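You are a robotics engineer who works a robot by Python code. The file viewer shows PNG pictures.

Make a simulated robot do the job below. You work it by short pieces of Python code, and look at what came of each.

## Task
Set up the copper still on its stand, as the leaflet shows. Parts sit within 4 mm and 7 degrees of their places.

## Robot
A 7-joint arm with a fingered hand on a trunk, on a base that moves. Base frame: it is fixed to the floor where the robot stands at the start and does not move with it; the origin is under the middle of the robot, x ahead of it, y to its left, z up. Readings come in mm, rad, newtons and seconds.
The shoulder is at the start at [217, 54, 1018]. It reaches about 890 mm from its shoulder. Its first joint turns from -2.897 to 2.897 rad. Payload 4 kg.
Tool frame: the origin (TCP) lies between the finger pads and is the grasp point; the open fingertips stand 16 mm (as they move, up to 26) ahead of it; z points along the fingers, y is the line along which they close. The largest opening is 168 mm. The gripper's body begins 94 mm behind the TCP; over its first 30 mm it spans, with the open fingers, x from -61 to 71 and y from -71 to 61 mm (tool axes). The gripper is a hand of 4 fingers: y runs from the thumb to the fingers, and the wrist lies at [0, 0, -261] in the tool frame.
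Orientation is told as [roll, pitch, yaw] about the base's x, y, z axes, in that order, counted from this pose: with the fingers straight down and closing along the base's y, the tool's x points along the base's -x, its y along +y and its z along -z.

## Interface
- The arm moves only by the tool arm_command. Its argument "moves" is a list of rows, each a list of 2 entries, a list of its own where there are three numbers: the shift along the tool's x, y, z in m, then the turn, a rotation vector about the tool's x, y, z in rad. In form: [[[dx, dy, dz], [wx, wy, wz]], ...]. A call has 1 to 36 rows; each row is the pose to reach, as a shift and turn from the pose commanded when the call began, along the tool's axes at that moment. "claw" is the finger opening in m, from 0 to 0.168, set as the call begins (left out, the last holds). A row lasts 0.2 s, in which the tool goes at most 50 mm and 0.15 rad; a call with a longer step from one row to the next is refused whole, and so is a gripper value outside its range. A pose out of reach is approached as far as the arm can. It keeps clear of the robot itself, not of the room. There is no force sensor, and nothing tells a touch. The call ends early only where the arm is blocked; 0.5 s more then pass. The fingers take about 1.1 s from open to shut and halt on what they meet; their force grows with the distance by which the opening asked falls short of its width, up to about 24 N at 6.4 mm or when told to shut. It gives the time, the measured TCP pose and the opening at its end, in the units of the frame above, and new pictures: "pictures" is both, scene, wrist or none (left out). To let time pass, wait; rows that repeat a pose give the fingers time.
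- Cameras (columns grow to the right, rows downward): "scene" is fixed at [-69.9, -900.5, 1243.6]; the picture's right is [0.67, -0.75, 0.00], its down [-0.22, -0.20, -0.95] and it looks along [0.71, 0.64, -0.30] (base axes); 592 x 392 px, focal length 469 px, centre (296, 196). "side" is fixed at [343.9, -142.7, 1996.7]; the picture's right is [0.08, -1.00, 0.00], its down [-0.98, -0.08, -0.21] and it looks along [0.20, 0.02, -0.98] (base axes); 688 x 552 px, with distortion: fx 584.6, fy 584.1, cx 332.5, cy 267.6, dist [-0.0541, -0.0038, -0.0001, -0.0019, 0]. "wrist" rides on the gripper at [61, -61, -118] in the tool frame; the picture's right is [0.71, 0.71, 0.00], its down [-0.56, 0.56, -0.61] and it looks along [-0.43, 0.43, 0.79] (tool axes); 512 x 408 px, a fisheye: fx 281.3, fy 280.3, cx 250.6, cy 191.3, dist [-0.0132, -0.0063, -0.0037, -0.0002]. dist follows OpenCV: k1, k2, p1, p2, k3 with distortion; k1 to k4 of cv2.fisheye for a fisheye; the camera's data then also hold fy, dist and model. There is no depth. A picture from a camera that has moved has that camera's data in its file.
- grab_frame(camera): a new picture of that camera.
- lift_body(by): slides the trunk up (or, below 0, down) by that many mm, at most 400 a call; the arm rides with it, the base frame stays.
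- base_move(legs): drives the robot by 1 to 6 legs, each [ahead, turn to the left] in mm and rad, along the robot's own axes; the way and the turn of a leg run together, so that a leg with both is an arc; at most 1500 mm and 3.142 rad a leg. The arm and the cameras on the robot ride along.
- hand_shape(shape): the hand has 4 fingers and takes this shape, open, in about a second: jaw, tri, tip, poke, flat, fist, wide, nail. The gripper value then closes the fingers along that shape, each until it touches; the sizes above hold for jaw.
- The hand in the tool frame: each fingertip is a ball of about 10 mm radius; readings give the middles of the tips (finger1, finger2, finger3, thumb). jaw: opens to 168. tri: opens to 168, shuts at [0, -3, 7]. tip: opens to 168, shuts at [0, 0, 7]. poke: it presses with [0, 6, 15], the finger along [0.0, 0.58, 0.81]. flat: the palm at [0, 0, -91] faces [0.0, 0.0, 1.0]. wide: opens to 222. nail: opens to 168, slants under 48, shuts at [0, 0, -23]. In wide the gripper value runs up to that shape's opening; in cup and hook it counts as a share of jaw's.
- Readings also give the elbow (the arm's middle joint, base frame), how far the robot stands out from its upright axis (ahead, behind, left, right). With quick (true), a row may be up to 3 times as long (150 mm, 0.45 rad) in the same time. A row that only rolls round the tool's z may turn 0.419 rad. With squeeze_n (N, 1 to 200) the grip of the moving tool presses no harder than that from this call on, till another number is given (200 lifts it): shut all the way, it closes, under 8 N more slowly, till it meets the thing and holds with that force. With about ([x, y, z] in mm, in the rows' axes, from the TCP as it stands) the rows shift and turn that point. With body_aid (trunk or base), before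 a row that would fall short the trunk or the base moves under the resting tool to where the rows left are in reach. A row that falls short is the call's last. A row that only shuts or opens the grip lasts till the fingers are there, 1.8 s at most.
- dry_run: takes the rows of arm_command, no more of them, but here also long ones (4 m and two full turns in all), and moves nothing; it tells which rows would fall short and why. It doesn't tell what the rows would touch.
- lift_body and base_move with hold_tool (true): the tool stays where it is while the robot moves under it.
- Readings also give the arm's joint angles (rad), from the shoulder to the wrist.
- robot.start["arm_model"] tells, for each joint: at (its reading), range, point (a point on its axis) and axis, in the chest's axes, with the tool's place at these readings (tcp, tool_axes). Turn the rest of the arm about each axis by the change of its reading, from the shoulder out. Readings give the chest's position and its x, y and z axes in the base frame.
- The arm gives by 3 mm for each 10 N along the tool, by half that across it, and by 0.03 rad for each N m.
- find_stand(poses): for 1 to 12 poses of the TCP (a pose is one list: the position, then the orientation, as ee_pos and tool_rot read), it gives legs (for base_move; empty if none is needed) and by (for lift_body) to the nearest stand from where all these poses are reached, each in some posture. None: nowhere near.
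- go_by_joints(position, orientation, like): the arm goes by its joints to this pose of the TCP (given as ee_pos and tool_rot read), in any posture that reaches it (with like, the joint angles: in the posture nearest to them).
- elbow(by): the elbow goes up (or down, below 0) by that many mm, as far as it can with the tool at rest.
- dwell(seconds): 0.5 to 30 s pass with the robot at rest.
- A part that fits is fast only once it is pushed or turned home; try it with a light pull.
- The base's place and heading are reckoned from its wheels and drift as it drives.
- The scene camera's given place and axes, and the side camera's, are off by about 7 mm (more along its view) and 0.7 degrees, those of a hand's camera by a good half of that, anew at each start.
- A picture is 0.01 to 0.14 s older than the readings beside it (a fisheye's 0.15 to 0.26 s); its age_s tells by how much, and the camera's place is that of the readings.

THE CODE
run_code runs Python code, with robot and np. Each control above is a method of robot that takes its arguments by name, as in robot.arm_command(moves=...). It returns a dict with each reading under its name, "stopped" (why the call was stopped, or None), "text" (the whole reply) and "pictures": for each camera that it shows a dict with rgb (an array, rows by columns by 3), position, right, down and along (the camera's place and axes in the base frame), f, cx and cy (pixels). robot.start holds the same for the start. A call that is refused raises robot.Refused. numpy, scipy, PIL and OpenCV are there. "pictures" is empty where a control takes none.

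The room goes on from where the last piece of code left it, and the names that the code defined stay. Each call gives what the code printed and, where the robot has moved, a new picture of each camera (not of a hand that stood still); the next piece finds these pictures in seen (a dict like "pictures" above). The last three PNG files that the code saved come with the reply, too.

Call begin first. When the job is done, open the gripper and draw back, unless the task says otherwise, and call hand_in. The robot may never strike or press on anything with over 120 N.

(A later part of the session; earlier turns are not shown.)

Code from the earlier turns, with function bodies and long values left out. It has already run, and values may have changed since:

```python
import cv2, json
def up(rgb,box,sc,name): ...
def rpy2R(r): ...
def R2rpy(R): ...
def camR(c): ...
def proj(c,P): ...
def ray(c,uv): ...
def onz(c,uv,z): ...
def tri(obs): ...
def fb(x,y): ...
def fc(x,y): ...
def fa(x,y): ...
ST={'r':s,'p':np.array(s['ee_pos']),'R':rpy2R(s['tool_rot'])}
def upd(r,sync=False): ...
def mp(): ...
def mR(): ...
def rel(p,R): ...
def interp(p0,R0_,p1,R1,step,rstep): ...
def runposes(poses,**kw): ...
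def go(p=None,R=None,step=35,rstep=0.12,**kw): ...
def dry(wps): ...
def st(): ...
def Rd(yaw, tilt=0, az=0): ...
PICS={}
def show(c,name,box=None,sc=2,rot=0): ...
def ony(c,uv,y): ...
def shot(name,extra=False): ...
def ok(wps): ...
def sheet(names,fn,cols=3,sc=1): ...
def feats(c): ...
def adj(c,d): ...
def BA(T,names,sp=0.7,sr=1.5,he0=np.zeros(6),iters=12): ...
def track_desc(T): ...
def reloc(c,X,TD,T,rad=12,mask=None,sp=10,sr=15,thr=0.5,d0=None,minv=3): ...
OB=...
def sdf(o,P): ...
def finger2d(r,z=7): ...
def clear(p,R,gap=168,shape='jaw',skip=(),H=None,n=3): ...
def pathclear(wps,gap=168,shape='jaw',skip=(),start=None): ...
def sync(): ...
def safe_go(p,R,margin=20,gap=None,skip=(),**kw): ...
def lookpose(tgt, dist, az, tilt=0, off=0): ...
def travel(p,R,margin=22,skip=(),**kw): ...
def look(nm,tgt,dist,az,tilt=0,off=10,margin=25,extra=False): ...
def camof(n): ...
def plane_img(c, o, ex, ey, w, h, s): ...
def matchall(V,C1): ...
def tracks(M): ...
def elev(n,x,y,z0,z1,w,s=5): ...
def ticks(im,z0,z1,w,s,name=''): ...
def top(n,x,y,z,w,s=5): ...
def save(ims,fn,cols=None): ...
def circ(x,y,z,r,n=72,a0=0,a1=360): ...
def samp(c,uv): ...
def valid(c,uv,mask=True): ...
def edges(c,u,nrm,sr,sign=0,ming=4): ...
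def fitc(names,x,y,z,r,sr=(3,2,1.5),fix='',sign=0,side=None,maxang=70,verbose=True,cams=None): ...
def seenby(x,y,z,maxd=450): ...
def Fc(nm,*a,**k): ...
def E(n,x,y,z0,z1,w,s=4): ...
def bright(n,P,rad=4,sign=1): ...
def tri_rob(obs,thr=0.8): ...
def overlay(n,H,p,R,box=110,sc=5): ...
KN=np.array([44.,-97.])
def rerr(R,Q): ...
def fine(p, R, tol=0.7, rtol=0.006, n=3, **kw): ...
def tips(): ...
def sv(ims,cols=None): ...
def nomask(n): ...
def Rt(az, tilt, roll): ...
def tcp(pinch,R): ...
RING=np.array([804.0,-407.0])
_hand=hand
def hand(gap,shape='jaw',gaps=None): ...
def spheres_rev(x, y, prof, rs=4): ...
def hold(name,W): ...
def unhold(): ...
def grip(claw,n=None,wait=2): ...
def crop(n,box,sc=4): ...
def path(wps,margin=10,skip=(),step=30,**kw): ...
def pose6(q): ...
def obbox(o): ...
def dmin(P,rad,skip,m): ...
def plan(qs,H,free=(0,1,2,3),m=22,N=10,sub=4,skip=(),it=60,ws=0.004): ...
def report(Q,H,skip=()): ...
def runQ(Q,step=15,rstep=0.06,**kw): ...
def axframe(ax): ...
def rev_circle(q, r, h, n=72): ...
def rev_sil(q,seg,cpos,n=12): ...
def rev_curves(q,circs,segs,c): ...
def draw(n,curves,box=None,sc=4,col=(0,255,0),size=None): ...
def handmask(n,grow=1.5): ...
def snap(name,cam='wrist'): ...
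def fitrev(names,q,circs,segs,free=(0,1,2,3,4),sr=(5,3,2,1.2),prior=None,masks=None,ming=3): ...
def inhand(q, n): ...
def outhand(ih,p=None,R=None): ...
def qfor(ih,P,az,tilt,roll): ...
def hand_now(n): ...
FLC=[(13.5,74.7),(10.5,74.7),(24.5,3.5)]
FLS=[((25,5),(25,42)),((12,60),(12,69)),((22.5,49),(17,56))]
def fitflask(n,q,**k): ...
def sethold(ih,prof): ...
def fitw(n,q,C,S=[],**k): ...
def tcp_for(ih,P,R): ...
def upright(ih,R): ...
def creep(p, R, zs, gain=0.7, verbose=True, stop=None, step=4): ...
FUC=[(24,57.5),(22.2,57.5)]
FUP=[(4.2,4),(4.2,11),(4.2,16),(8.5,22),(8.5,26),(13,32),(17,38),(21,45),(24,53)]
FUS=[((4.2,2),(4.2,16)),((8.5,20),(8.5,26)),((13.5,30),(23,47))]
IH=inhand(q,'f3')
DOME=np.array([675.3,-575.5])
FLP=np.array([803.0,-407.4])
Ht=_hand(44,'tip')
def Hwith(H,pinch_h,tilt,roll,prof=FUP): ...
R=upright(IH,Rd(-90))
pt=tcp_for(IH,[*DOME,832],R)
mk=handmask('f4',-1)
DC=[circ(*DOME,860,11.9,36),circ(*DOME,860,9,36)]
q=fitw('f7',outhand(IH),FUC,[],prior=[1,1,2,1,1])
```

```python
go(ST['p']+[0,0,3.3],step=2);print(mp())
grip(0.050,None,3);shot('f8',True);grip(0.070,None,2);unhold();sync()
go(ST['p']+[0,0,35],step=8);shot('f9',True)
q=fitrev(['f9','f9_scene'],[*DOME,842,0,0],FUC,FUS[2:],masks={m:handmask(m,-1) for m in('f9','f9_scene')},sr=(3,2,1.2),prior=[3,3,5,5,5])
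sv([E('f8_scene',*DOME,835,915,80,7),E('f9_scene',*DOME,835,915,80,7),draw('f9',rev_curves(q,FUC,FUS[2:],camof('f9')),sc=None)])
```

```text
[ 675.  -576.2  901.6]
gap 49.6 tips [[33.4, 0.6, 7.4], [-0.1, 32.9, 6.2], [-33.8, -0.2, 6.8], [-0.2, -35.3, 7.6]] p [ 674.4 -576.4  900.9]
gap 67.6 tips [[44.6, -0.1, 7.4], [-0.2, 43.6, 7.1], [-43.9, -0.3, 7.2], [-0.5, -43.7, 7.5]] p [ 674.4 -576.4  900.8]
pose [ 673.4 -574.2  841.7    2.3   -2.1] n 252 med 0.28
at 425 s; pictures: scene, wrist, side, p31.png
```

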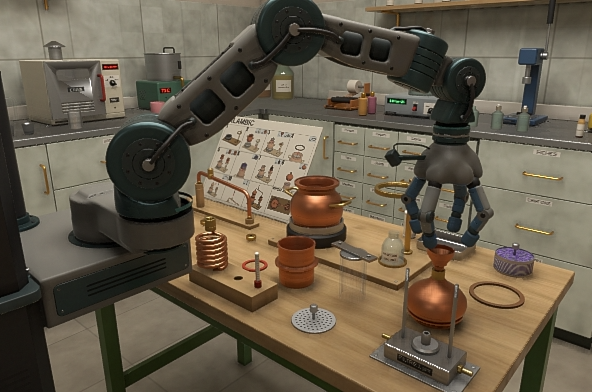

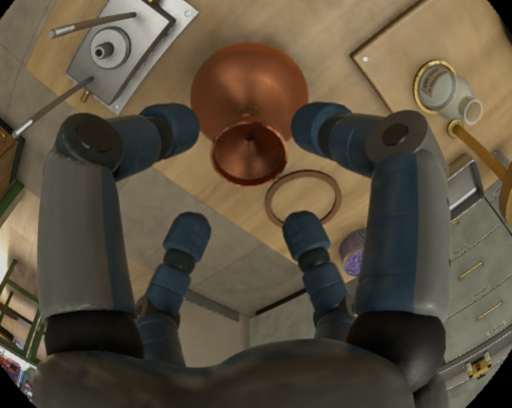

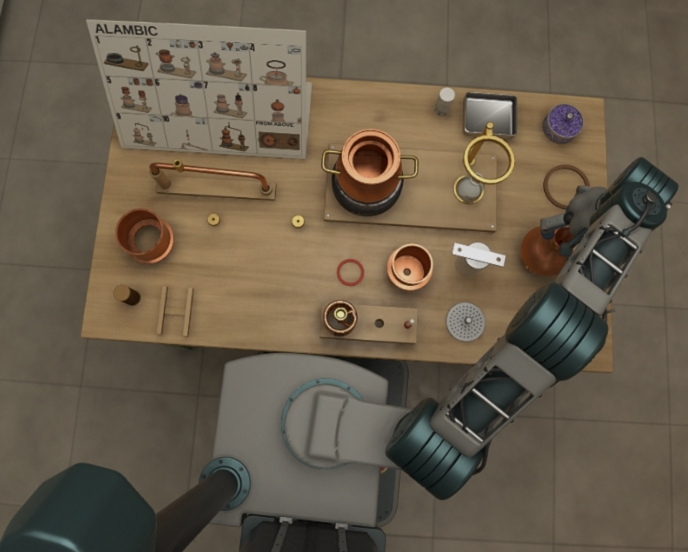

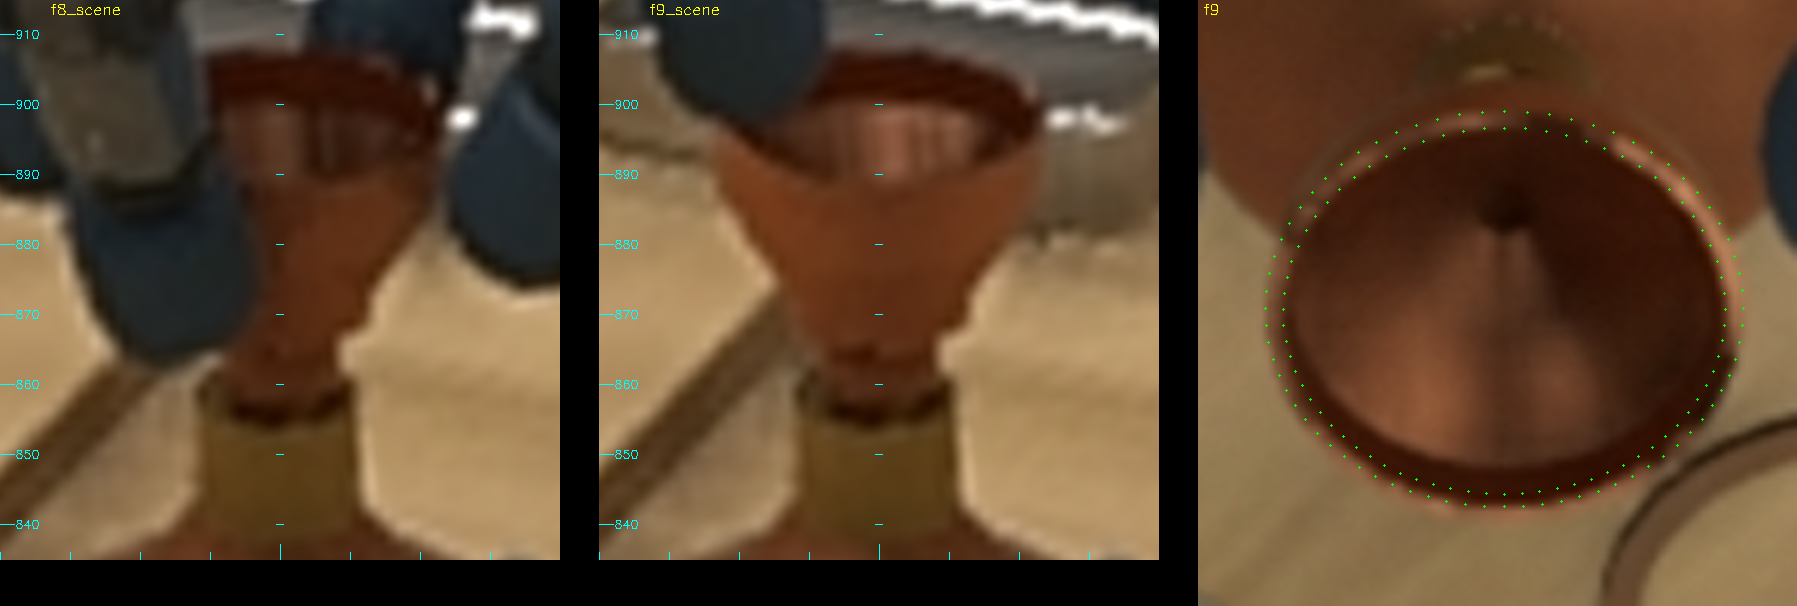

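```python
FU1=rev_circle(q,0,53.5)[0];print(FU1)
OB['funnel']=[('cyl',*FU1[:2],24,891,899.5),('cyl',*FU1[:2],19,860,892)]
path([([660,-560,1060],Rd(-70))])
upd(robot.hand_shape(shape='tip'));go(claw=0.07);sync()
Ht=_hand(70,'tip')
for az in(-50,-45,-40): print(az,clear(*pose6([*FU1,az,44,0]),H=Ht,n=4))
AZ=-44;dz=Rt(AZ,44,0)[:,2];qg=np.r_[FU1,AZ,44,0]
Q4=np.array([np.r_[FU1-40*dz+[0,0,110],AZ,44,0],np.r_[FU1-40*dz+[0,0,20],AZ,44,0],np.r_[FU1-20*dz+[0,0,3],AZ,44,0],qg]);report(Q4,Ht)
path([pose6(Q4[0])],margin=20);print(dry([pose6(x) for x in Q4[1:]]))
runQ(Q4[1:3],step=12);print(fine(*pose6(Q4[2])));shot('g0',True);st()
q=fitrev(['g0','g0_scene'],q,FUC,FUS[1:],masks={m:handmask(m,-1) for m in('g0','g0_scene')},sr=(3,2,1.2),prior=[3,3,5,5,5]);print(rev_circle(q,0,53.5)[0])
sv([draw(n,rev_curves(q,FUC,FUS[1:],camof(n)),sc=None) for n in('g0','g0_scene')])
```

```text
[ 675.6 -576.1  895.1]
clear (33.6, 'funnel', 'f2t', [673.0, -575.0, 947.0])
-50 [(10.0, 'funnel', 'f4t'), (18.7, 'glass', 'f1'), (36.9, 'dome', 'f2t'), (48.1, 'appar', 'f4')]
-45 [(10.0, 'funnel', 'f2t'), (26.9, 'glass', 'f1'), (36.8, 'dome', 'f2t'), (48.0, 'appar', 'cam')]
-40 [(10.0, 'funnel', 'f2t'), (35.6, 'glass', 'f1'), (36.8, 'dome', 'f2t'), (37.6, 'appar', 'cam')]
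[ 655.6 -556.8  943.9  -44.    44.     0. ] [(30.5, 'glass', 'f1t'), (42.2, 'funnel', 'f2t')]
[ 665.6 -566.5  912.5  -44.    44.     0. ] [(15.6, 'funnel', 'f2t'), (26.8, 'glass', 'f1')]
[ 675.6 -576.1  895.1  -44.    44.     0. ] [(10.0, 'funnel', 'f2t'), (28.6, 'glass', 'f1')]
clear (94.8, 'glass', 'f1t', [652.0, -553.0, 1039.0])
every row is in reach
fingertips at the last pose, as now bent (base frame): [[601.0, -501.0, 825.0], [705.0, -542.0, 896.0], [728.0, -626.0, 997.0], [643.0, -606.0, 896.0]]
(array([ 0.2, -0.3,  0. ]), array([ 3.3,  2.4, -1.2]))
t 435.0 p [661.7, -563.0, 917.6] rot [-0.001, -0.772, -0.766] gap 69.5 cmd-meas [ 0.4 -0.1 -0.1] q [2.018, -1.641, 0.483, 2.028, 0.255, -0.103, -1.276] base [232.6, -136.0, -0.023] trunk [-584.0, 6.0] elbow [355.7, -344.4, 1310.5]
pose [ 673.9 -575.9  843.1    0.8   -0.2] n 295 med 0.41
[ 674.6 -576.1  896.6]
at 435 s; pictures: scene, wrist, side, p32.png
```

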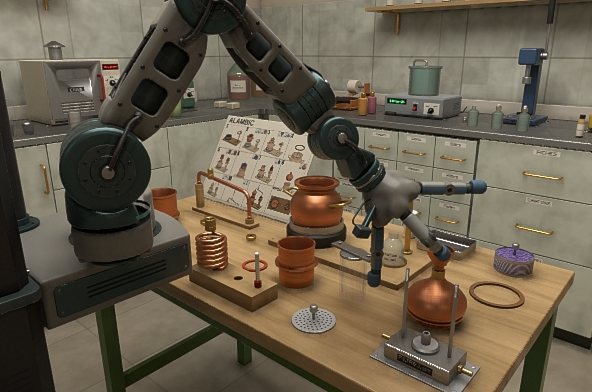

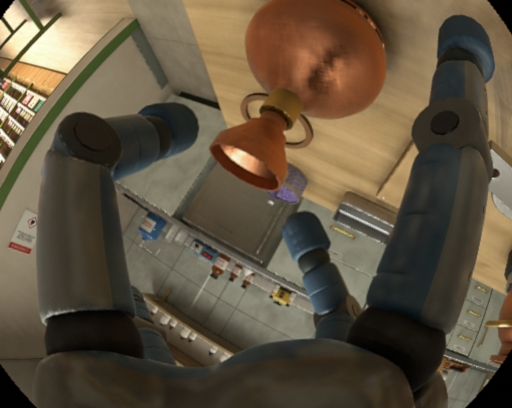

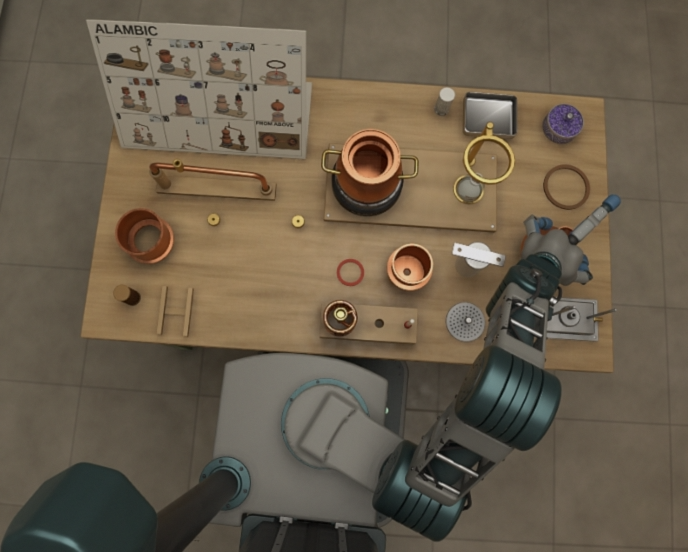

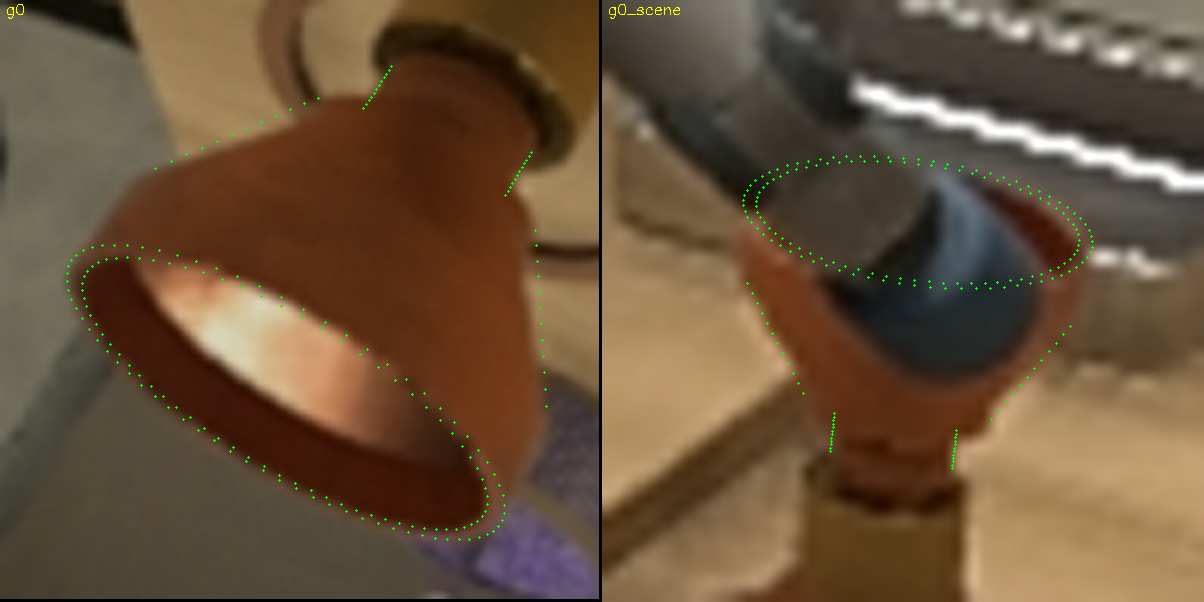

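```python
qg=np.array([674.9,-576.0,895.0,AZ,46,0])
runQ([qg+[-3,3,4,0,0,0]],step=5);print(fine(*pose6(qg+[-3,3,4,0,0,0]),n=1));runQ([qg],step=3);print(fine(*pose6(qg),n=2));shot('g1')
q1=fitw('g1',q,FUC,FUS[1:],prior=[3,3,5,5,5]);c=PICS['g1'];print('rim centre in tool',c['tR'].T@(rev_circle(q1,0,53.5)[0]-c['tp']))
grip(0.052,4,2);grip(0.0,5,1);shot('g2')
q2=fitw('g2',q1,FUC,FUS[1:],prior=[3,3,5,5,5]);c=PICS['g2'];print('rim centre in tool',c['tR'].T@(rev_circle(q2,0,53.5)[0]-c['tp']))
IH=inhand(q2,'g2');OB.pop('funnel');sethold(IH,FUP)
go(ST['p']+[0,0,8],step=3);shot('g3');q3=fitw('g3',outhand(IH),FUC,FUS,prior=[3,3,5,5,5]);print(outhand(IH),tips())
sv([draw(n,rev_curves(qq,FUC,FUS,camof(n)),box=[170,100,340,250],sc=3.6) for n,qq in(('g1',q1),('g2',q2),('g3',q3))])
```

```text
(array([ 2.2,  0.4, -0.3]), array([ 5.4,  0.6, -1.3]))
(array([0.1, 0.1, 0.2]), array([ 5.4,  0.6, -1.3]))
pose [ 675.7 -576.4  841.7    0.6   -0.1] n 183 med 0.36
rim centre in tool [-1.   0.7  8. ]
gap 50.6 tips [[122.9, 0.4, -12.2], [0.5, 33.9, 6.1], [-124.9, 0.1, -12.3], [0.4, -35.2, 6.9]] p [ 671.1 -572.5  900. ]
gap 40.6 tips [[121.5, 0.5, -10.2], [-0.3, 30.3, 7.4], [-120.0, 0.0, -8.7], [-0.5, -29.9, 7.1]] p [ 671.  -572.5  899.9]
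pose [ 679.7 -578.4  840.7    0.     0.4] n 141 med 0.39
rim centre in tool [-2.8  2.  11.2]
pose [ 679.6 -578.6  848.8    0.3    0.2] n 155 med 0.44
[ 680.1 -578.3  848.7    0.     0.4] [[ 112.5    0.3   -2.3]
 [  -0.3   30.1    6.8]
 [-102.3    0.5    2.5]
 [  -0.5  -29.9    7.1]]
at 442 s; pictures: scene, wrist, side, p33.png
```

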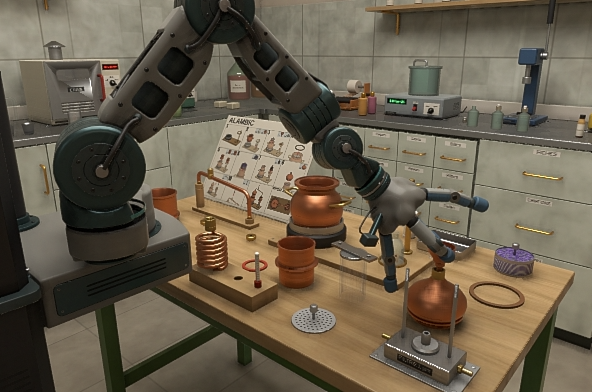

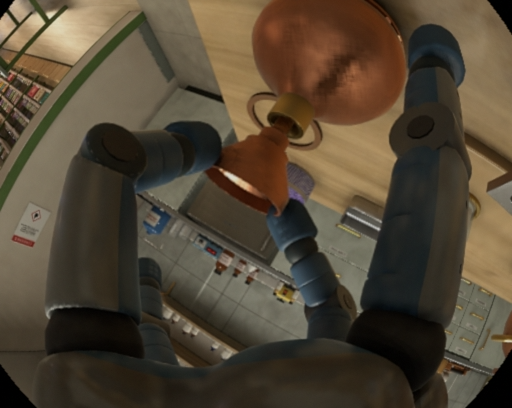

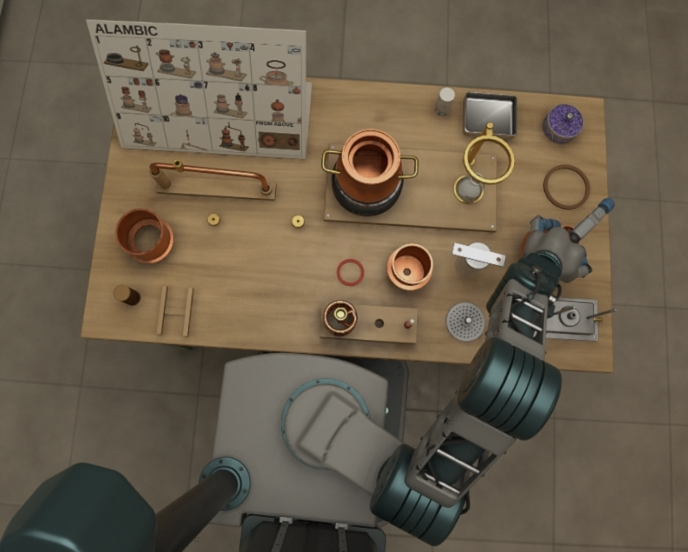

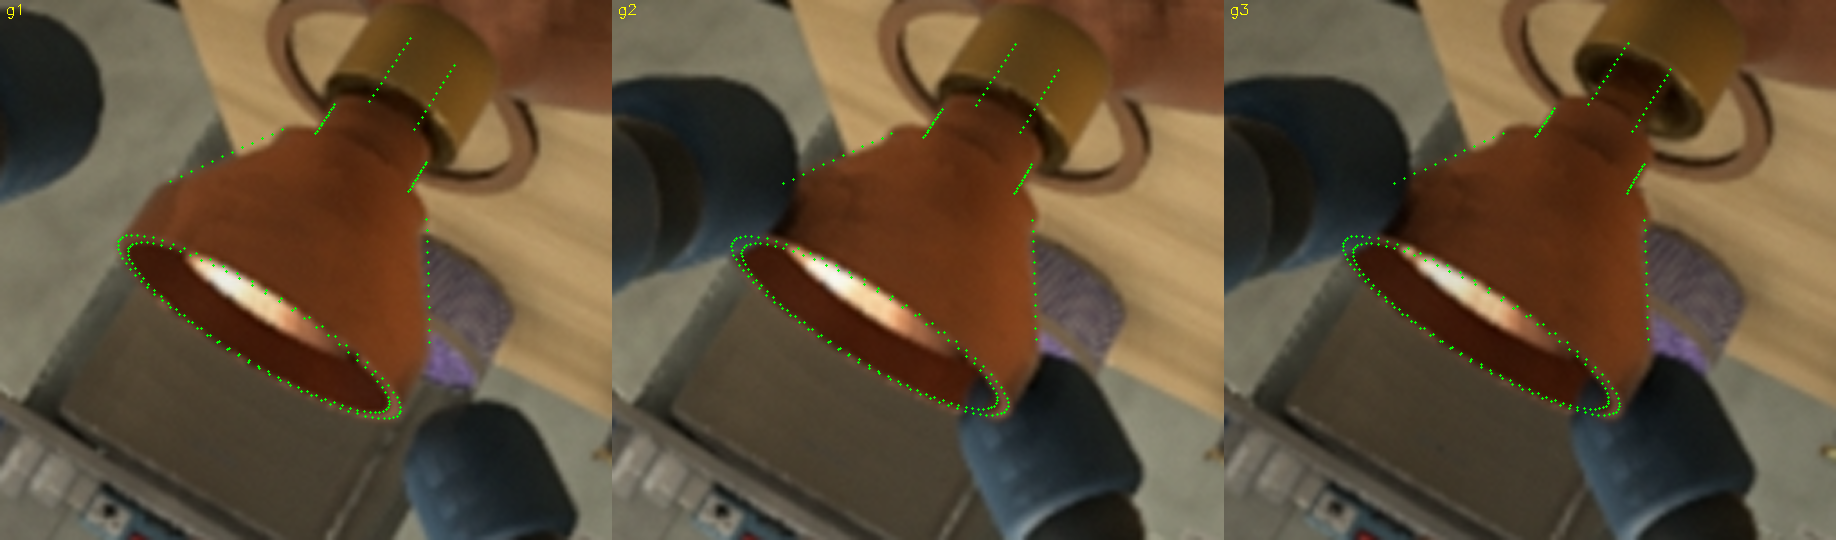

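```python
for i in range(4):
    upd(robot.dwell(seconds=0.5));print(ST['r']['time'],ST['r']['finger_gap'],tips().tolist())
```

```text
442.7 40.8 [[112.5, 0.3, -2.3], [-0.3, 30.1, 6.8], [-102.3, 0.5, 2.5], [-0.5, -29.9, 7.1]]
443.2 40.8 [[112.5, 0.3, -2.3], [-0.3, 30.1, 6.8], [-102.3, 0.5, 2.5], [-0.5, -29.9, 7.1]]
443.7 40.8 [[112.5, 0.3, -2.3], [-0.3, 30.1, 6.8], [-102.3, 0.5, 2.5], [-0.5, -29.9, 7.1]]
444.2 40.8 [[112.5, 0.3, -2.3], [-0.3, 30.1, 6.8], [-102.3, 0.5, 2.5], [-0.5, -29.9, 7.1]]
at 444 s; pictures: scene, wrist, side
```

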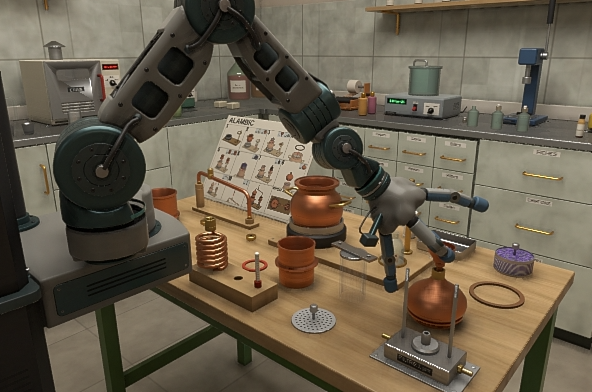

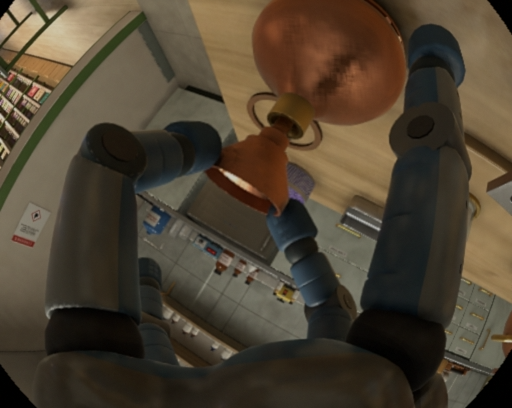

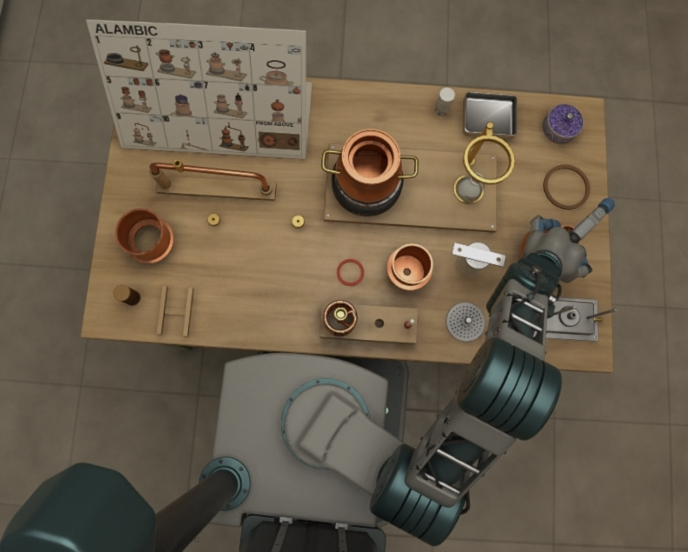

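```python
go(ST['p']+[0,0,-7],step=3);print(mp())
def g2(claw,n):
    grip(claw,n,3);upd(robot.dwell(seconds=1.5));print('   ',claw,n,ST['r']['finger_gap'],tips().tolist())
g2(0.040,5)
g2(0.040,200)
shot('g4')
sv([crop(n,(170,100,340,250),3.6) for n in('g2','g4')])
```

```text
[ 671.5 -572.3  900.6]
gap 40.3 tips [[112.5, 0.3, -2.3], [-0.6, 32.0, 6.8], [-102.3, 0.5, 2.5], [-0.5, -29.9, 7.1]] p [ 671.1 -572.2  900.9]
    0.04 5 41.5 [[112.5, 0.3, -2.3], [0.5, 31.5, 6.9], [-102.3, 0.5, 2.5], [-0.5, -29.9, 7.1]]
gap 42.6 tips [[105.7, -0.3, 1.7], [0.1, 29.5, 5.4], [-101.4, -0.2, 3.4], [0.2, -30.4, 6.6]] p [ 671.2 -572.3  900.5]
    0.04 200 42.2 [[106.0, -0.5, 2.2], [0.1, 29.5, 5.4], [-97.9, -0.2, 5.1], [0.2, -30.4, 6.6]]
at 451 s; pictures: scene, wrist, side, p34.png
```

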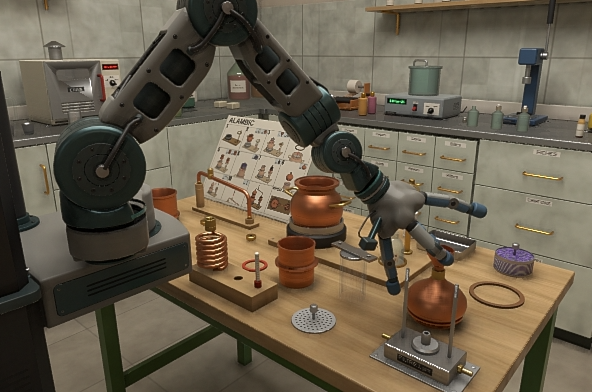

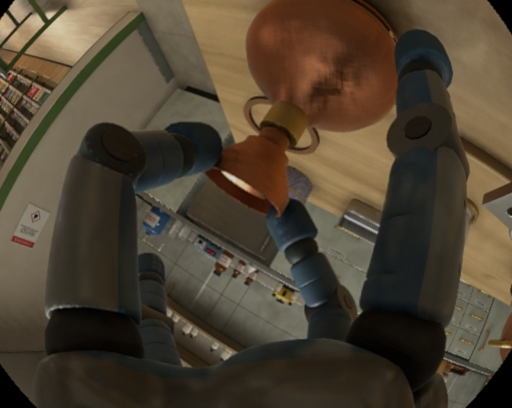

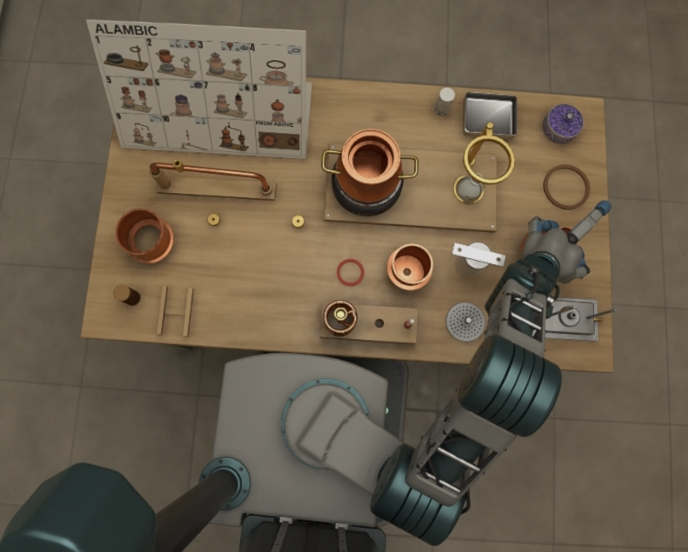

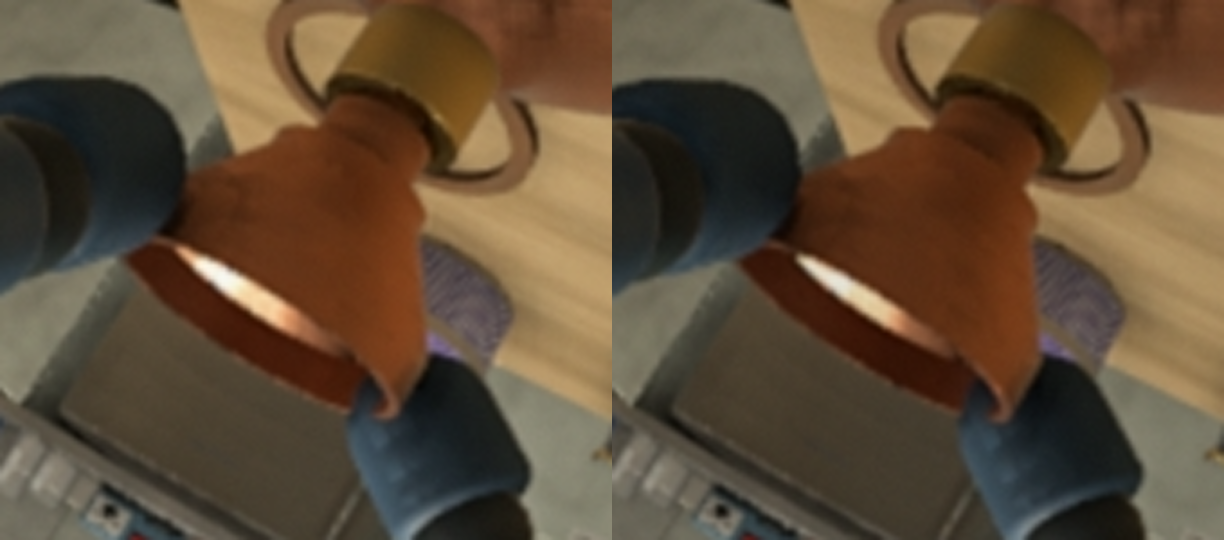

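```python
def g3(claw,n,w=2.0):
    runposes([(ST['p'],ST['R'])]*2,claw=claw,squeeze_n=n);a=tips();upd(robot.dwell(seconds=w));print(claw,n,'gap',ST['r']['finger_gap'],a[[0,2],0],tips().tolist())
g3(0.054,200,1)
g3(0.046,200)
g3(0.052,200,0.5)
g3(0.043,200)
shot('g5')
sv([crop(n,(170,100,340,250),3.6) for n in('g2','g5')])
```

```text
0.054 200 gap 52.6 [ 121.7 -120.9] [[124.1, 0.6, -13.5], [0.5, 35.7, 7.1], [-124.3, 0.0, -11.2], [0.4, -35.7, 6.2]]
0.046 200 gap 43.7 [ 110.  -111.2] [[108.9, 0.2, -1.2], [-0.3, 31.3, 7.3], [-114.0, 0.1, -3.9], [-0.6, -30.5, 5.8]]
0.052 200 gap 51.9 [ 122.1 -122.8] [[124.3, -0.5, -11.8], [-0.6, 34.4, 6.4], [-124.6, -0.5, -12.0], [0.2, -34.9, 6.7]]
0.043 200 gap 46.9 [ 110.  -108.4] [[96.5, -0.1, 5.2], [-0.3, 29.0, 5.3], [-97.6, -0.4, 4.9], [-0.2, -30.3, 5.4]]
at 462 s; pictures: scene, wrist, side, p35.png
```

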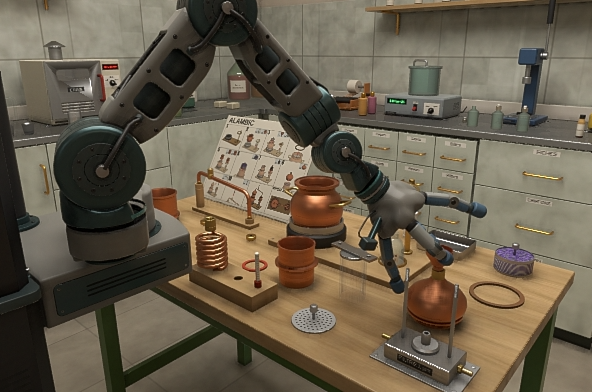

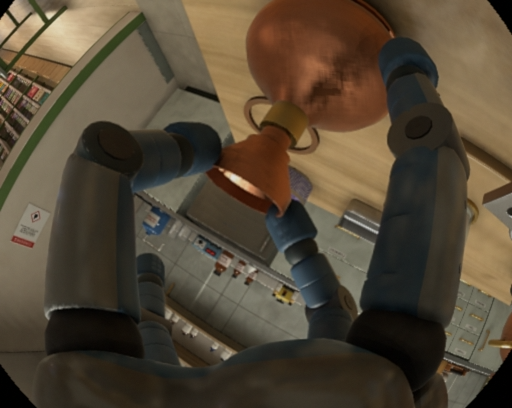

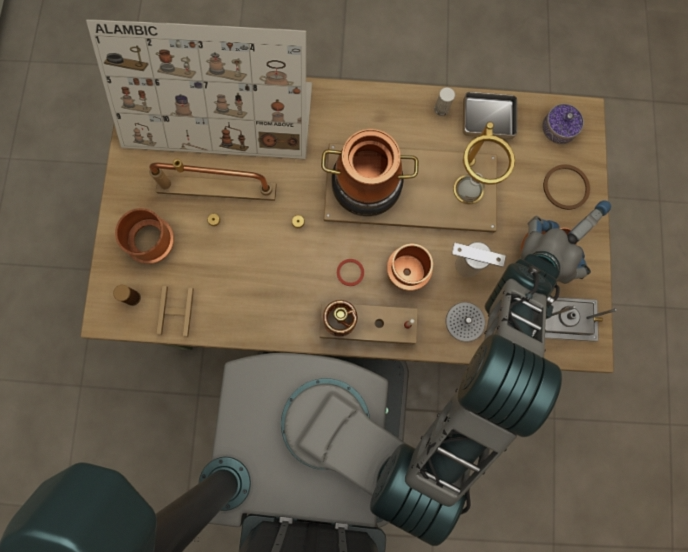

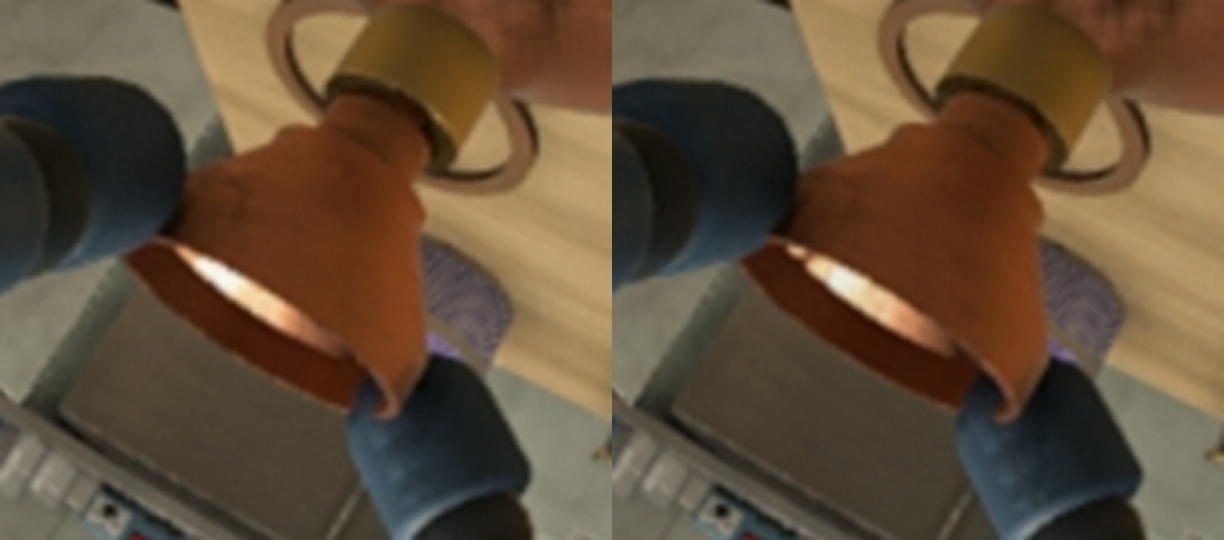

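```python
g3(0.052,2,0.5)
g3(0.0,2,3)
shot('g6')
sv([crop(n,(170,100,340,250),3.6) for n in('g2','g6')])
```

```text
0.052 2 gap 51.6 [ 116.8 -114.6] [[122.7, -0.1, -12.1], [0.0, 35.7, 6.9], [-121.5, -0.1, -10.7], [0.1, -34.3, 6.8]]
0.0 2 gap 43.5 [ 120.2 -119.8] [[117.6, -0.5, -6.9], [0.2, 32.5, 7.2], [-117.3, 0.5, -6.5], [0.4, -28.8, 5.9]]
at 468 s; pictures: scene, wrist, side, p36.png
```

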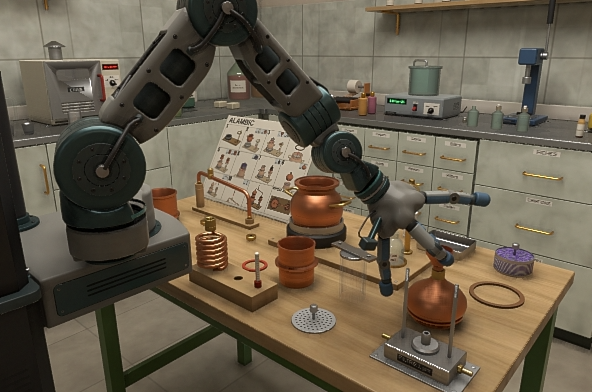

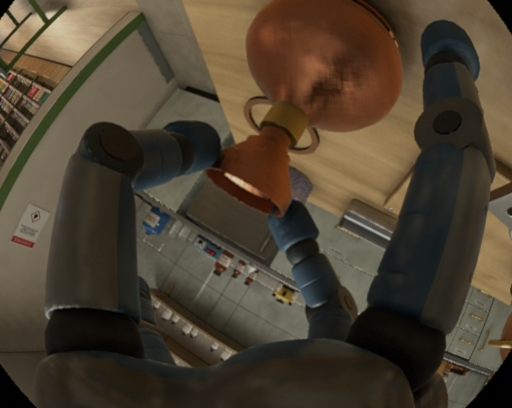

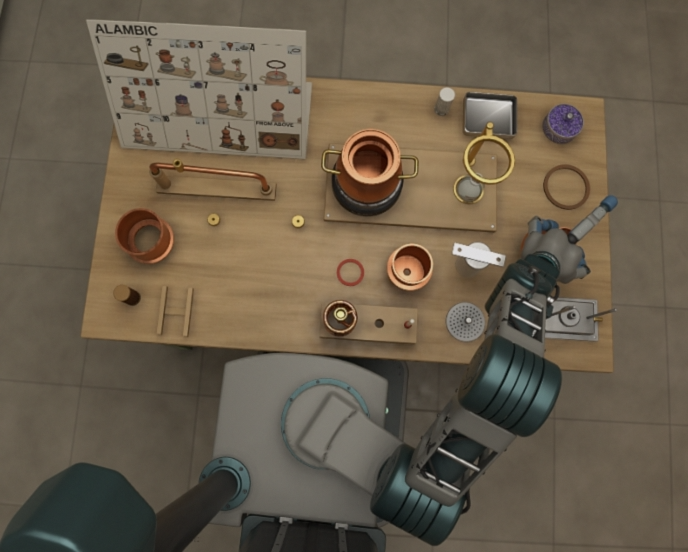

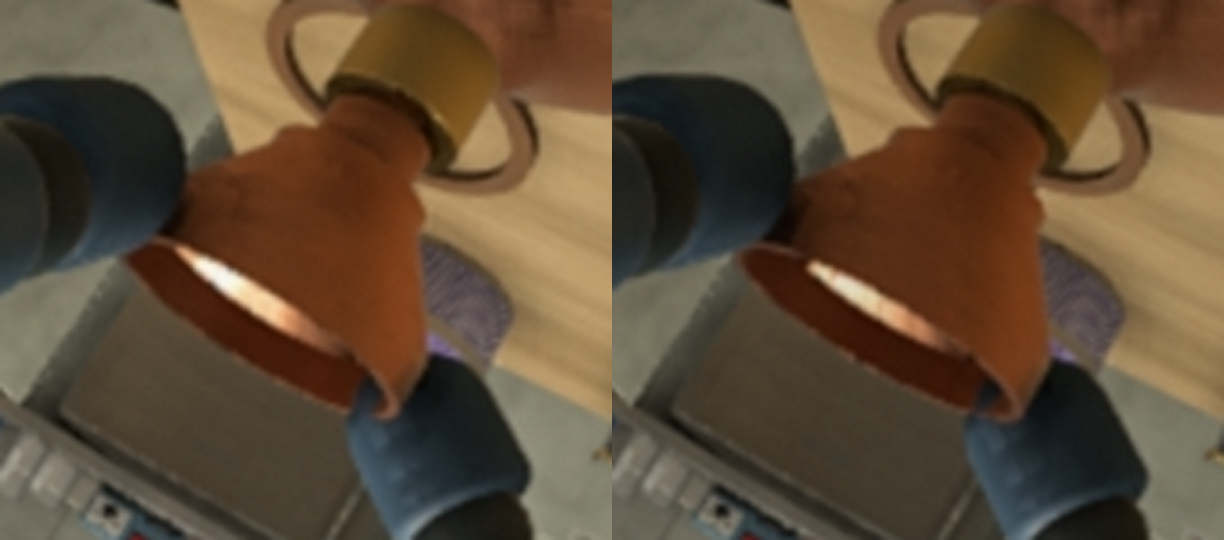

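```python
_hand0=_hand
IDLE=[124,-12.5]
def _hand(gap,shape='jaw',gaps=None):
    S,lab=_hand0(gap,shape,gaps)
    if shape=='tip':
        S=S.copy()
        a0=np.arctan2(124-KN[0],-12.5-KN[1]);a1=np.arctan2(IDLE[0]-KN[0],IDLE[1]-KN[1]);d=a1-a0
        for i,l in enumerate(lab):
            if l[:2] in('f1','f3'):
                sg=1 if l[1]=='1' else -1;r_=S[i,0]*sg-KN[0];z_=S[i,2]-KN[1]
                S[i,0]=sg*(KN[0]+r_*np.cos(d)+z_*np.sin(d));S[i,2]=KN[1]-r_*np.sin(d)+z_*np.cos(d)
    return S,lab
IDLE=[116,-5.5]
go(ST['p']+[0,0,8],step=3);shot('g7');print(tips())
go(ST['p']+[0,0,32],step=6);upd(robot.dwell(seconds=1));shot('g8',True);print(tips())
def fitfun(n,q,**k):
    ns=[n,n+'_scene',n+'_side'];k.setdefault('prior',[2,2,2,4,4])
    return fitrev(ns,q,FUC,FUS,masks={m:handmask(m,-1) for m in ns},sr=(3,2,1.2),**k)
q=fitfun('g8',[675.5,-576.3,882,0,0]);IH=inhand(q,'g8');print(IH);sethold(IH,FUP)
sv([draw(n,rev_curves(q,FUC,FUS,camof(n)),sc=None) for n in('g8','g8_scene','g8_side')])
```

```text
[[ 117.6   -0.5   -6.9]
 [   0.2   32.5    7.2]
 [-117.3    0.5   -6.5]
 [   0.4  -28.8    5.9]]
[[ 117.6   -0.5   -6.9]
 [   0.2   32.5    7.2]
 [-117.3    0.5   -6.5]
 [   0.4  -28.8    5.9]]
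pose [ 673.1 -576.4  882.4    1.4    0.8] n 314 med 0.34
(array([38.8, -0.9, 43.4]), array([-0.7,  0. , -0.7]))
at 473 s; pictures: scene, wrist, side, p37.png
```

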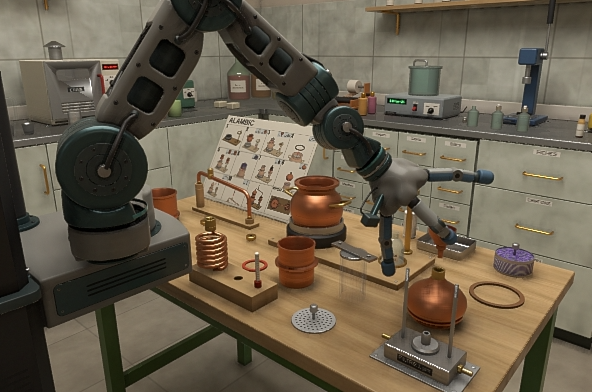

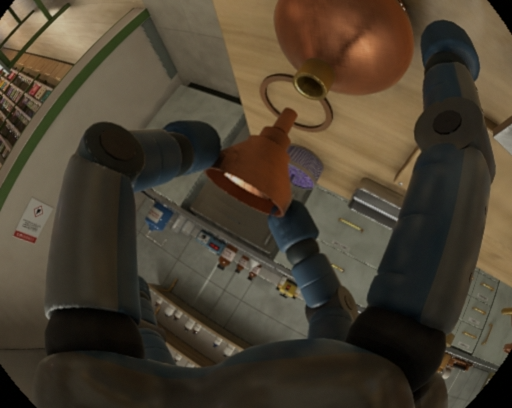

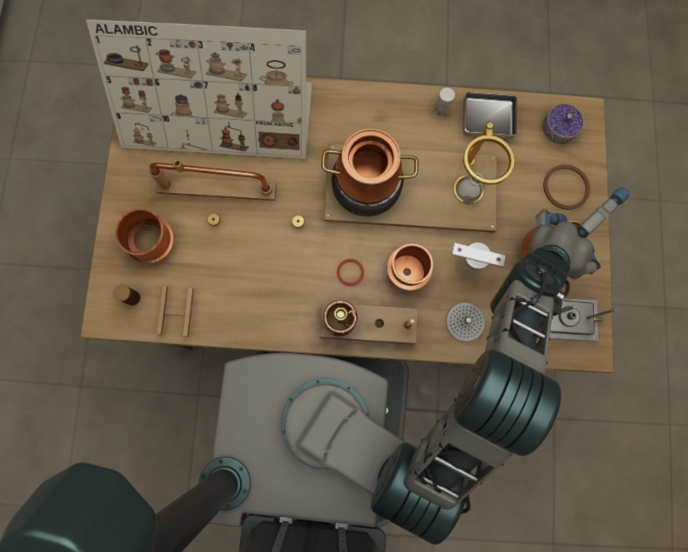

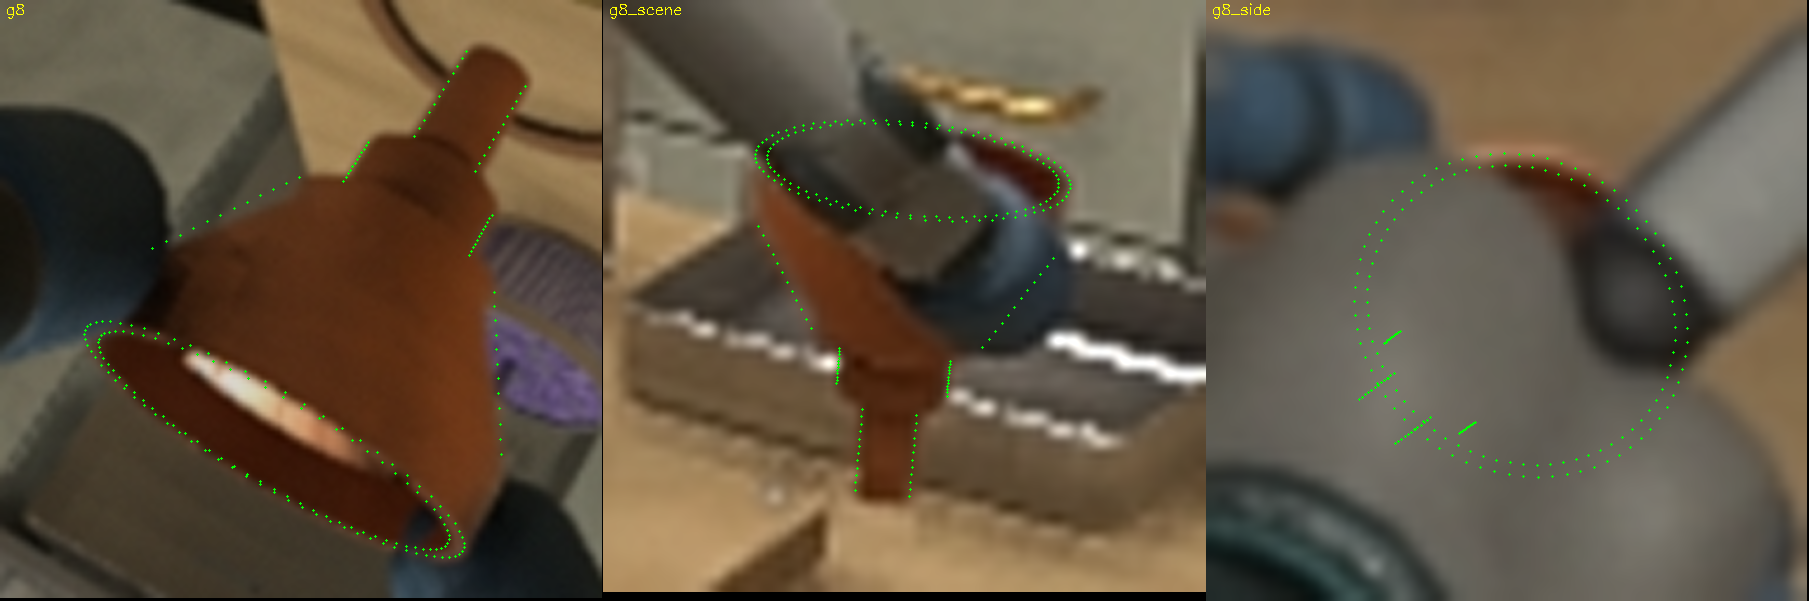

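```python
H=hand(42,'tip')
for az in(-55,-50,-45,-40):
    print(az,[clear(*pose6(qfor(IH,[*FLP,z],az,47,0)),H=H,n=3,skip=('flask',)) for z in(853,821.5)])
AZ=-48
qn=np.r_[mp()+7*mR()[:,2],-44,46,0];qa=qfor(IH,[*FLP,854],AZ,47,0);d=np.array([np.cos(np.radians(AZ)),np.sin(np.radians(AZ)),0,0,0,0])
qb=qa-38*d+[0,0,1,0,0,0]
seed=[qn,qn+[0,10,70,0,0,0],[680,-400,1030,-48,47,0],qa-100*d+[0,0,90,0,0,0],qa-90*d+[0,0,25,0,0,0],qb]
Q5=plan(seed,H,m=26,N=11,it=60,ws=0.002,sub=5);Q5=np.vstack([Q5,qa]);report(Q5,H)
print(dry([pose6(q) for q in Q5[1:]]+[pose6(qa-[0,0,33,0,0,0])]))
```

```text
-55 [[(6.9, 'ring', 'f2'), (18.3, 'post', 'f2n'), (45.0, 'board', 'f1t')], [(4.7, 'ring', 'f3'), (13.5, 'board', 'f1t'), (18.3, 'post', 'f2n')]]
-50 [[(6.9, 'ring', 'f2'), (21.6, 'post', 'f2n'), (45.0, 'board', 'f1t')], [(4.7, 'ring', 'f3'), (13.5, 'board', 'f1t'), (21.6, 'post', 'f2n')]]
-45 [[(7.0, 'ring', 'f2'), (24.9, 'post', 'f2n'), (45.0, 'board', 'f1t')], [(4.7, 'ring', 'f3'), (13.5, 'board', 'f1t'), (21.8, 'post', 'f3')]]
-40 [[(7.0, 'ring', 'f2'), (28.2, 'post', 'f2n'), (45.0, 'board', 'f1t')], [(4.7, 'ring', 'f3'), (13.5, 'board', 'f1t'), (19.5, 'post', 'f3')]]
[ 671.9 -558.1  959.6  -42.1   46.     0. ] [(22.3, 'dome', 'held'), (32.6, 'glass', 'f1n')]
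[ 673.4 -534.4  974.7  -41.7   46.     0. ] [(25.8, 'glass', 'f1t'), (56.3, 'dome', 'held')]
[ 681.2 -506.   977.1  -43.6   46.3    0. ] [(25.9, 'glass', 'f1t'), (72.2, 'dome', 'held')]
[ 688.5 -479.4  977.8  -45.2   46.5    0. ] [(26.4, 'glass', 'f1t'), (47.7, 'ring', 'f2n')]
[ 694.6 -453.7  978.   -47.3   46.7    0. ] [(26.2, 'glass', 'f1t'), (34.6, 'ring', 'f2n')]
[ 698.9 -428.   978.2  -49.7   46.9    0. ] [(26.1, 'glass', 'f1t'), (29.1, 'ring', 'f2n')]
[ 702.  -401.5  973.6  -52.4   47.     0. ] [(26.1, 'glass', 'f1t'), (27.7, 'ring', 'f2n')]
[ 708.8 -377.3  966.4  -55.4   47.     0. ] [(26.0, 'ring', 'f2n'), (35.7, 'cond', 'f1t')]
[ 720.1 -352.9  956.3  -59.2   47.     0. ] [(27.2, 'ring', 'f2n'), (31.5, 'cond', 'f1t')]
[ 732.2 -341.7  936.2  -59.5   47.     0. ] [(25.6, 'cond', 'f1t'), (25.8, 'ring', 'held')]
[ 747.6 -350.3  907.6  -53.3   47.     0. ] [(25.4, 'pot', 'f2'), (28.4, 'cond', 'f1n')]
[ 778.1 -378.4  908.2  -48.    47.     0. ] [(19.8, 'ring', 'f2'), (22.4, 'flask', 'held')]
[ 803.5 -406.6  907.2  -48.    47.     0. ] [(4.5, 'flask', 'held'), (6.2, 'ring', 'f2')]
every row is in reach
fingertips at the last pose, as now bent (base frame): [[743.0, -339.0, 797.0], [827.0, -384.0, 873.0], [850.0, -457.0, 969.0], [780.0, -425.0, 874.0]]
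at 473 s; pictures: scene, wrist, side
```

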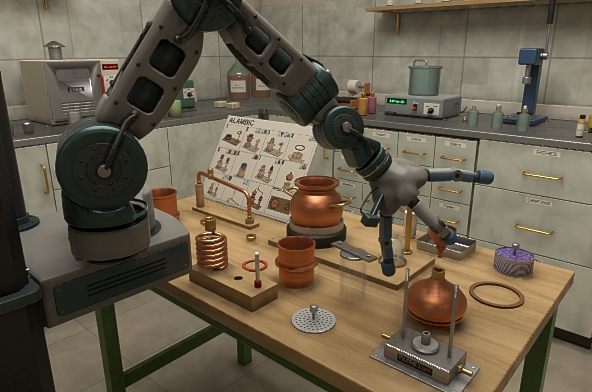

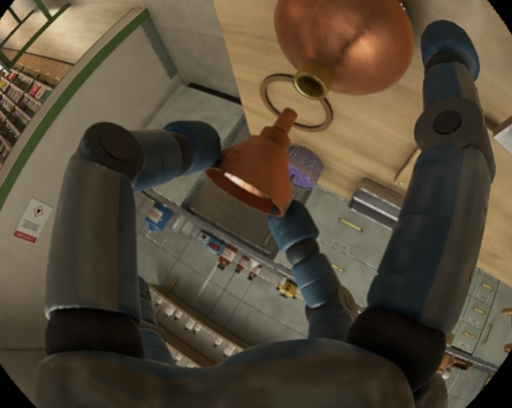

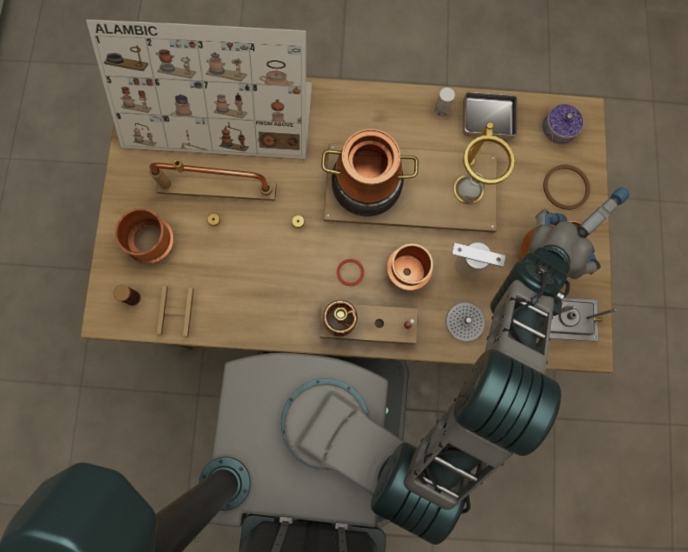

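```python
runQ(Q5[1:7],step=12,rstep=0.04);print(fine(*pose6(Q5[6]),tol=2,n=1))
runQ(Q5[7:11],step=10,rstep=0.04);print(fine(*pose6(Q5[10]),tol=1.5,n=1))
runQ(Q5[11:13],step=8,rstep=0.04);print(fine(*pose6(Q5[12]),n=2));shot('g9',True);st();print(tips())
print(outhand(IH));q=fitfun('g9',outhand(IH))
qfl=fitflask('g9',[*FLP,774.5,0,0],prior=[3,3,1,.5,.5])
sv([draw(n,rev_curves(q,FUC,FUS,camof(n))+rev_curves(qfl,FLC,FLS,camof(n))+[circ(*RING,954,48),circ(*RING,944,48)],sc=None) for n in('g9','g9_scene')])
```

```text
(array([-0.2,  0.5,  0.4]), array([ 4.2, -3.6,  1.2]))
(array([ 0.3, -1. ,  0.1]), array([ 2.7, -3.2,  1.3]))
(array([-0.8,  0.7, -1.6]), array([ 2.2, -4.4, -2.6]))
t 484.4 p [775.5, -375.4, 914.6] rot [-0.007, -0.819, -0.83] gap 43.6 cmd-meas [-0.8  0.8 -1.6] q [1.51, -1.866, 0.602, 1.958, 0.749, 0.14, -0.684] base [232.6, -136.0, -0.023] trunk [-584.0, 6.0] elbow [464.0, -243.3, 1293.5]
[[ 117.6   -0.5   -6.9]
 [   0.2   32.5    7.2]
 [-117.3    0.5   -6.5]
 [   0.4  -28.8    5.9]]
[ 778.1 -380.1  856.6    1.     1.3]
pose [ 776.3 -379.8  856.6    1.5    1.7] n 326 med 0.31
pose [ 801.3 -407.8  776.9   -0.     0.2] n 626 med 0.38
at 484 s; pictures: scene, wrist, side, p38.png
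```

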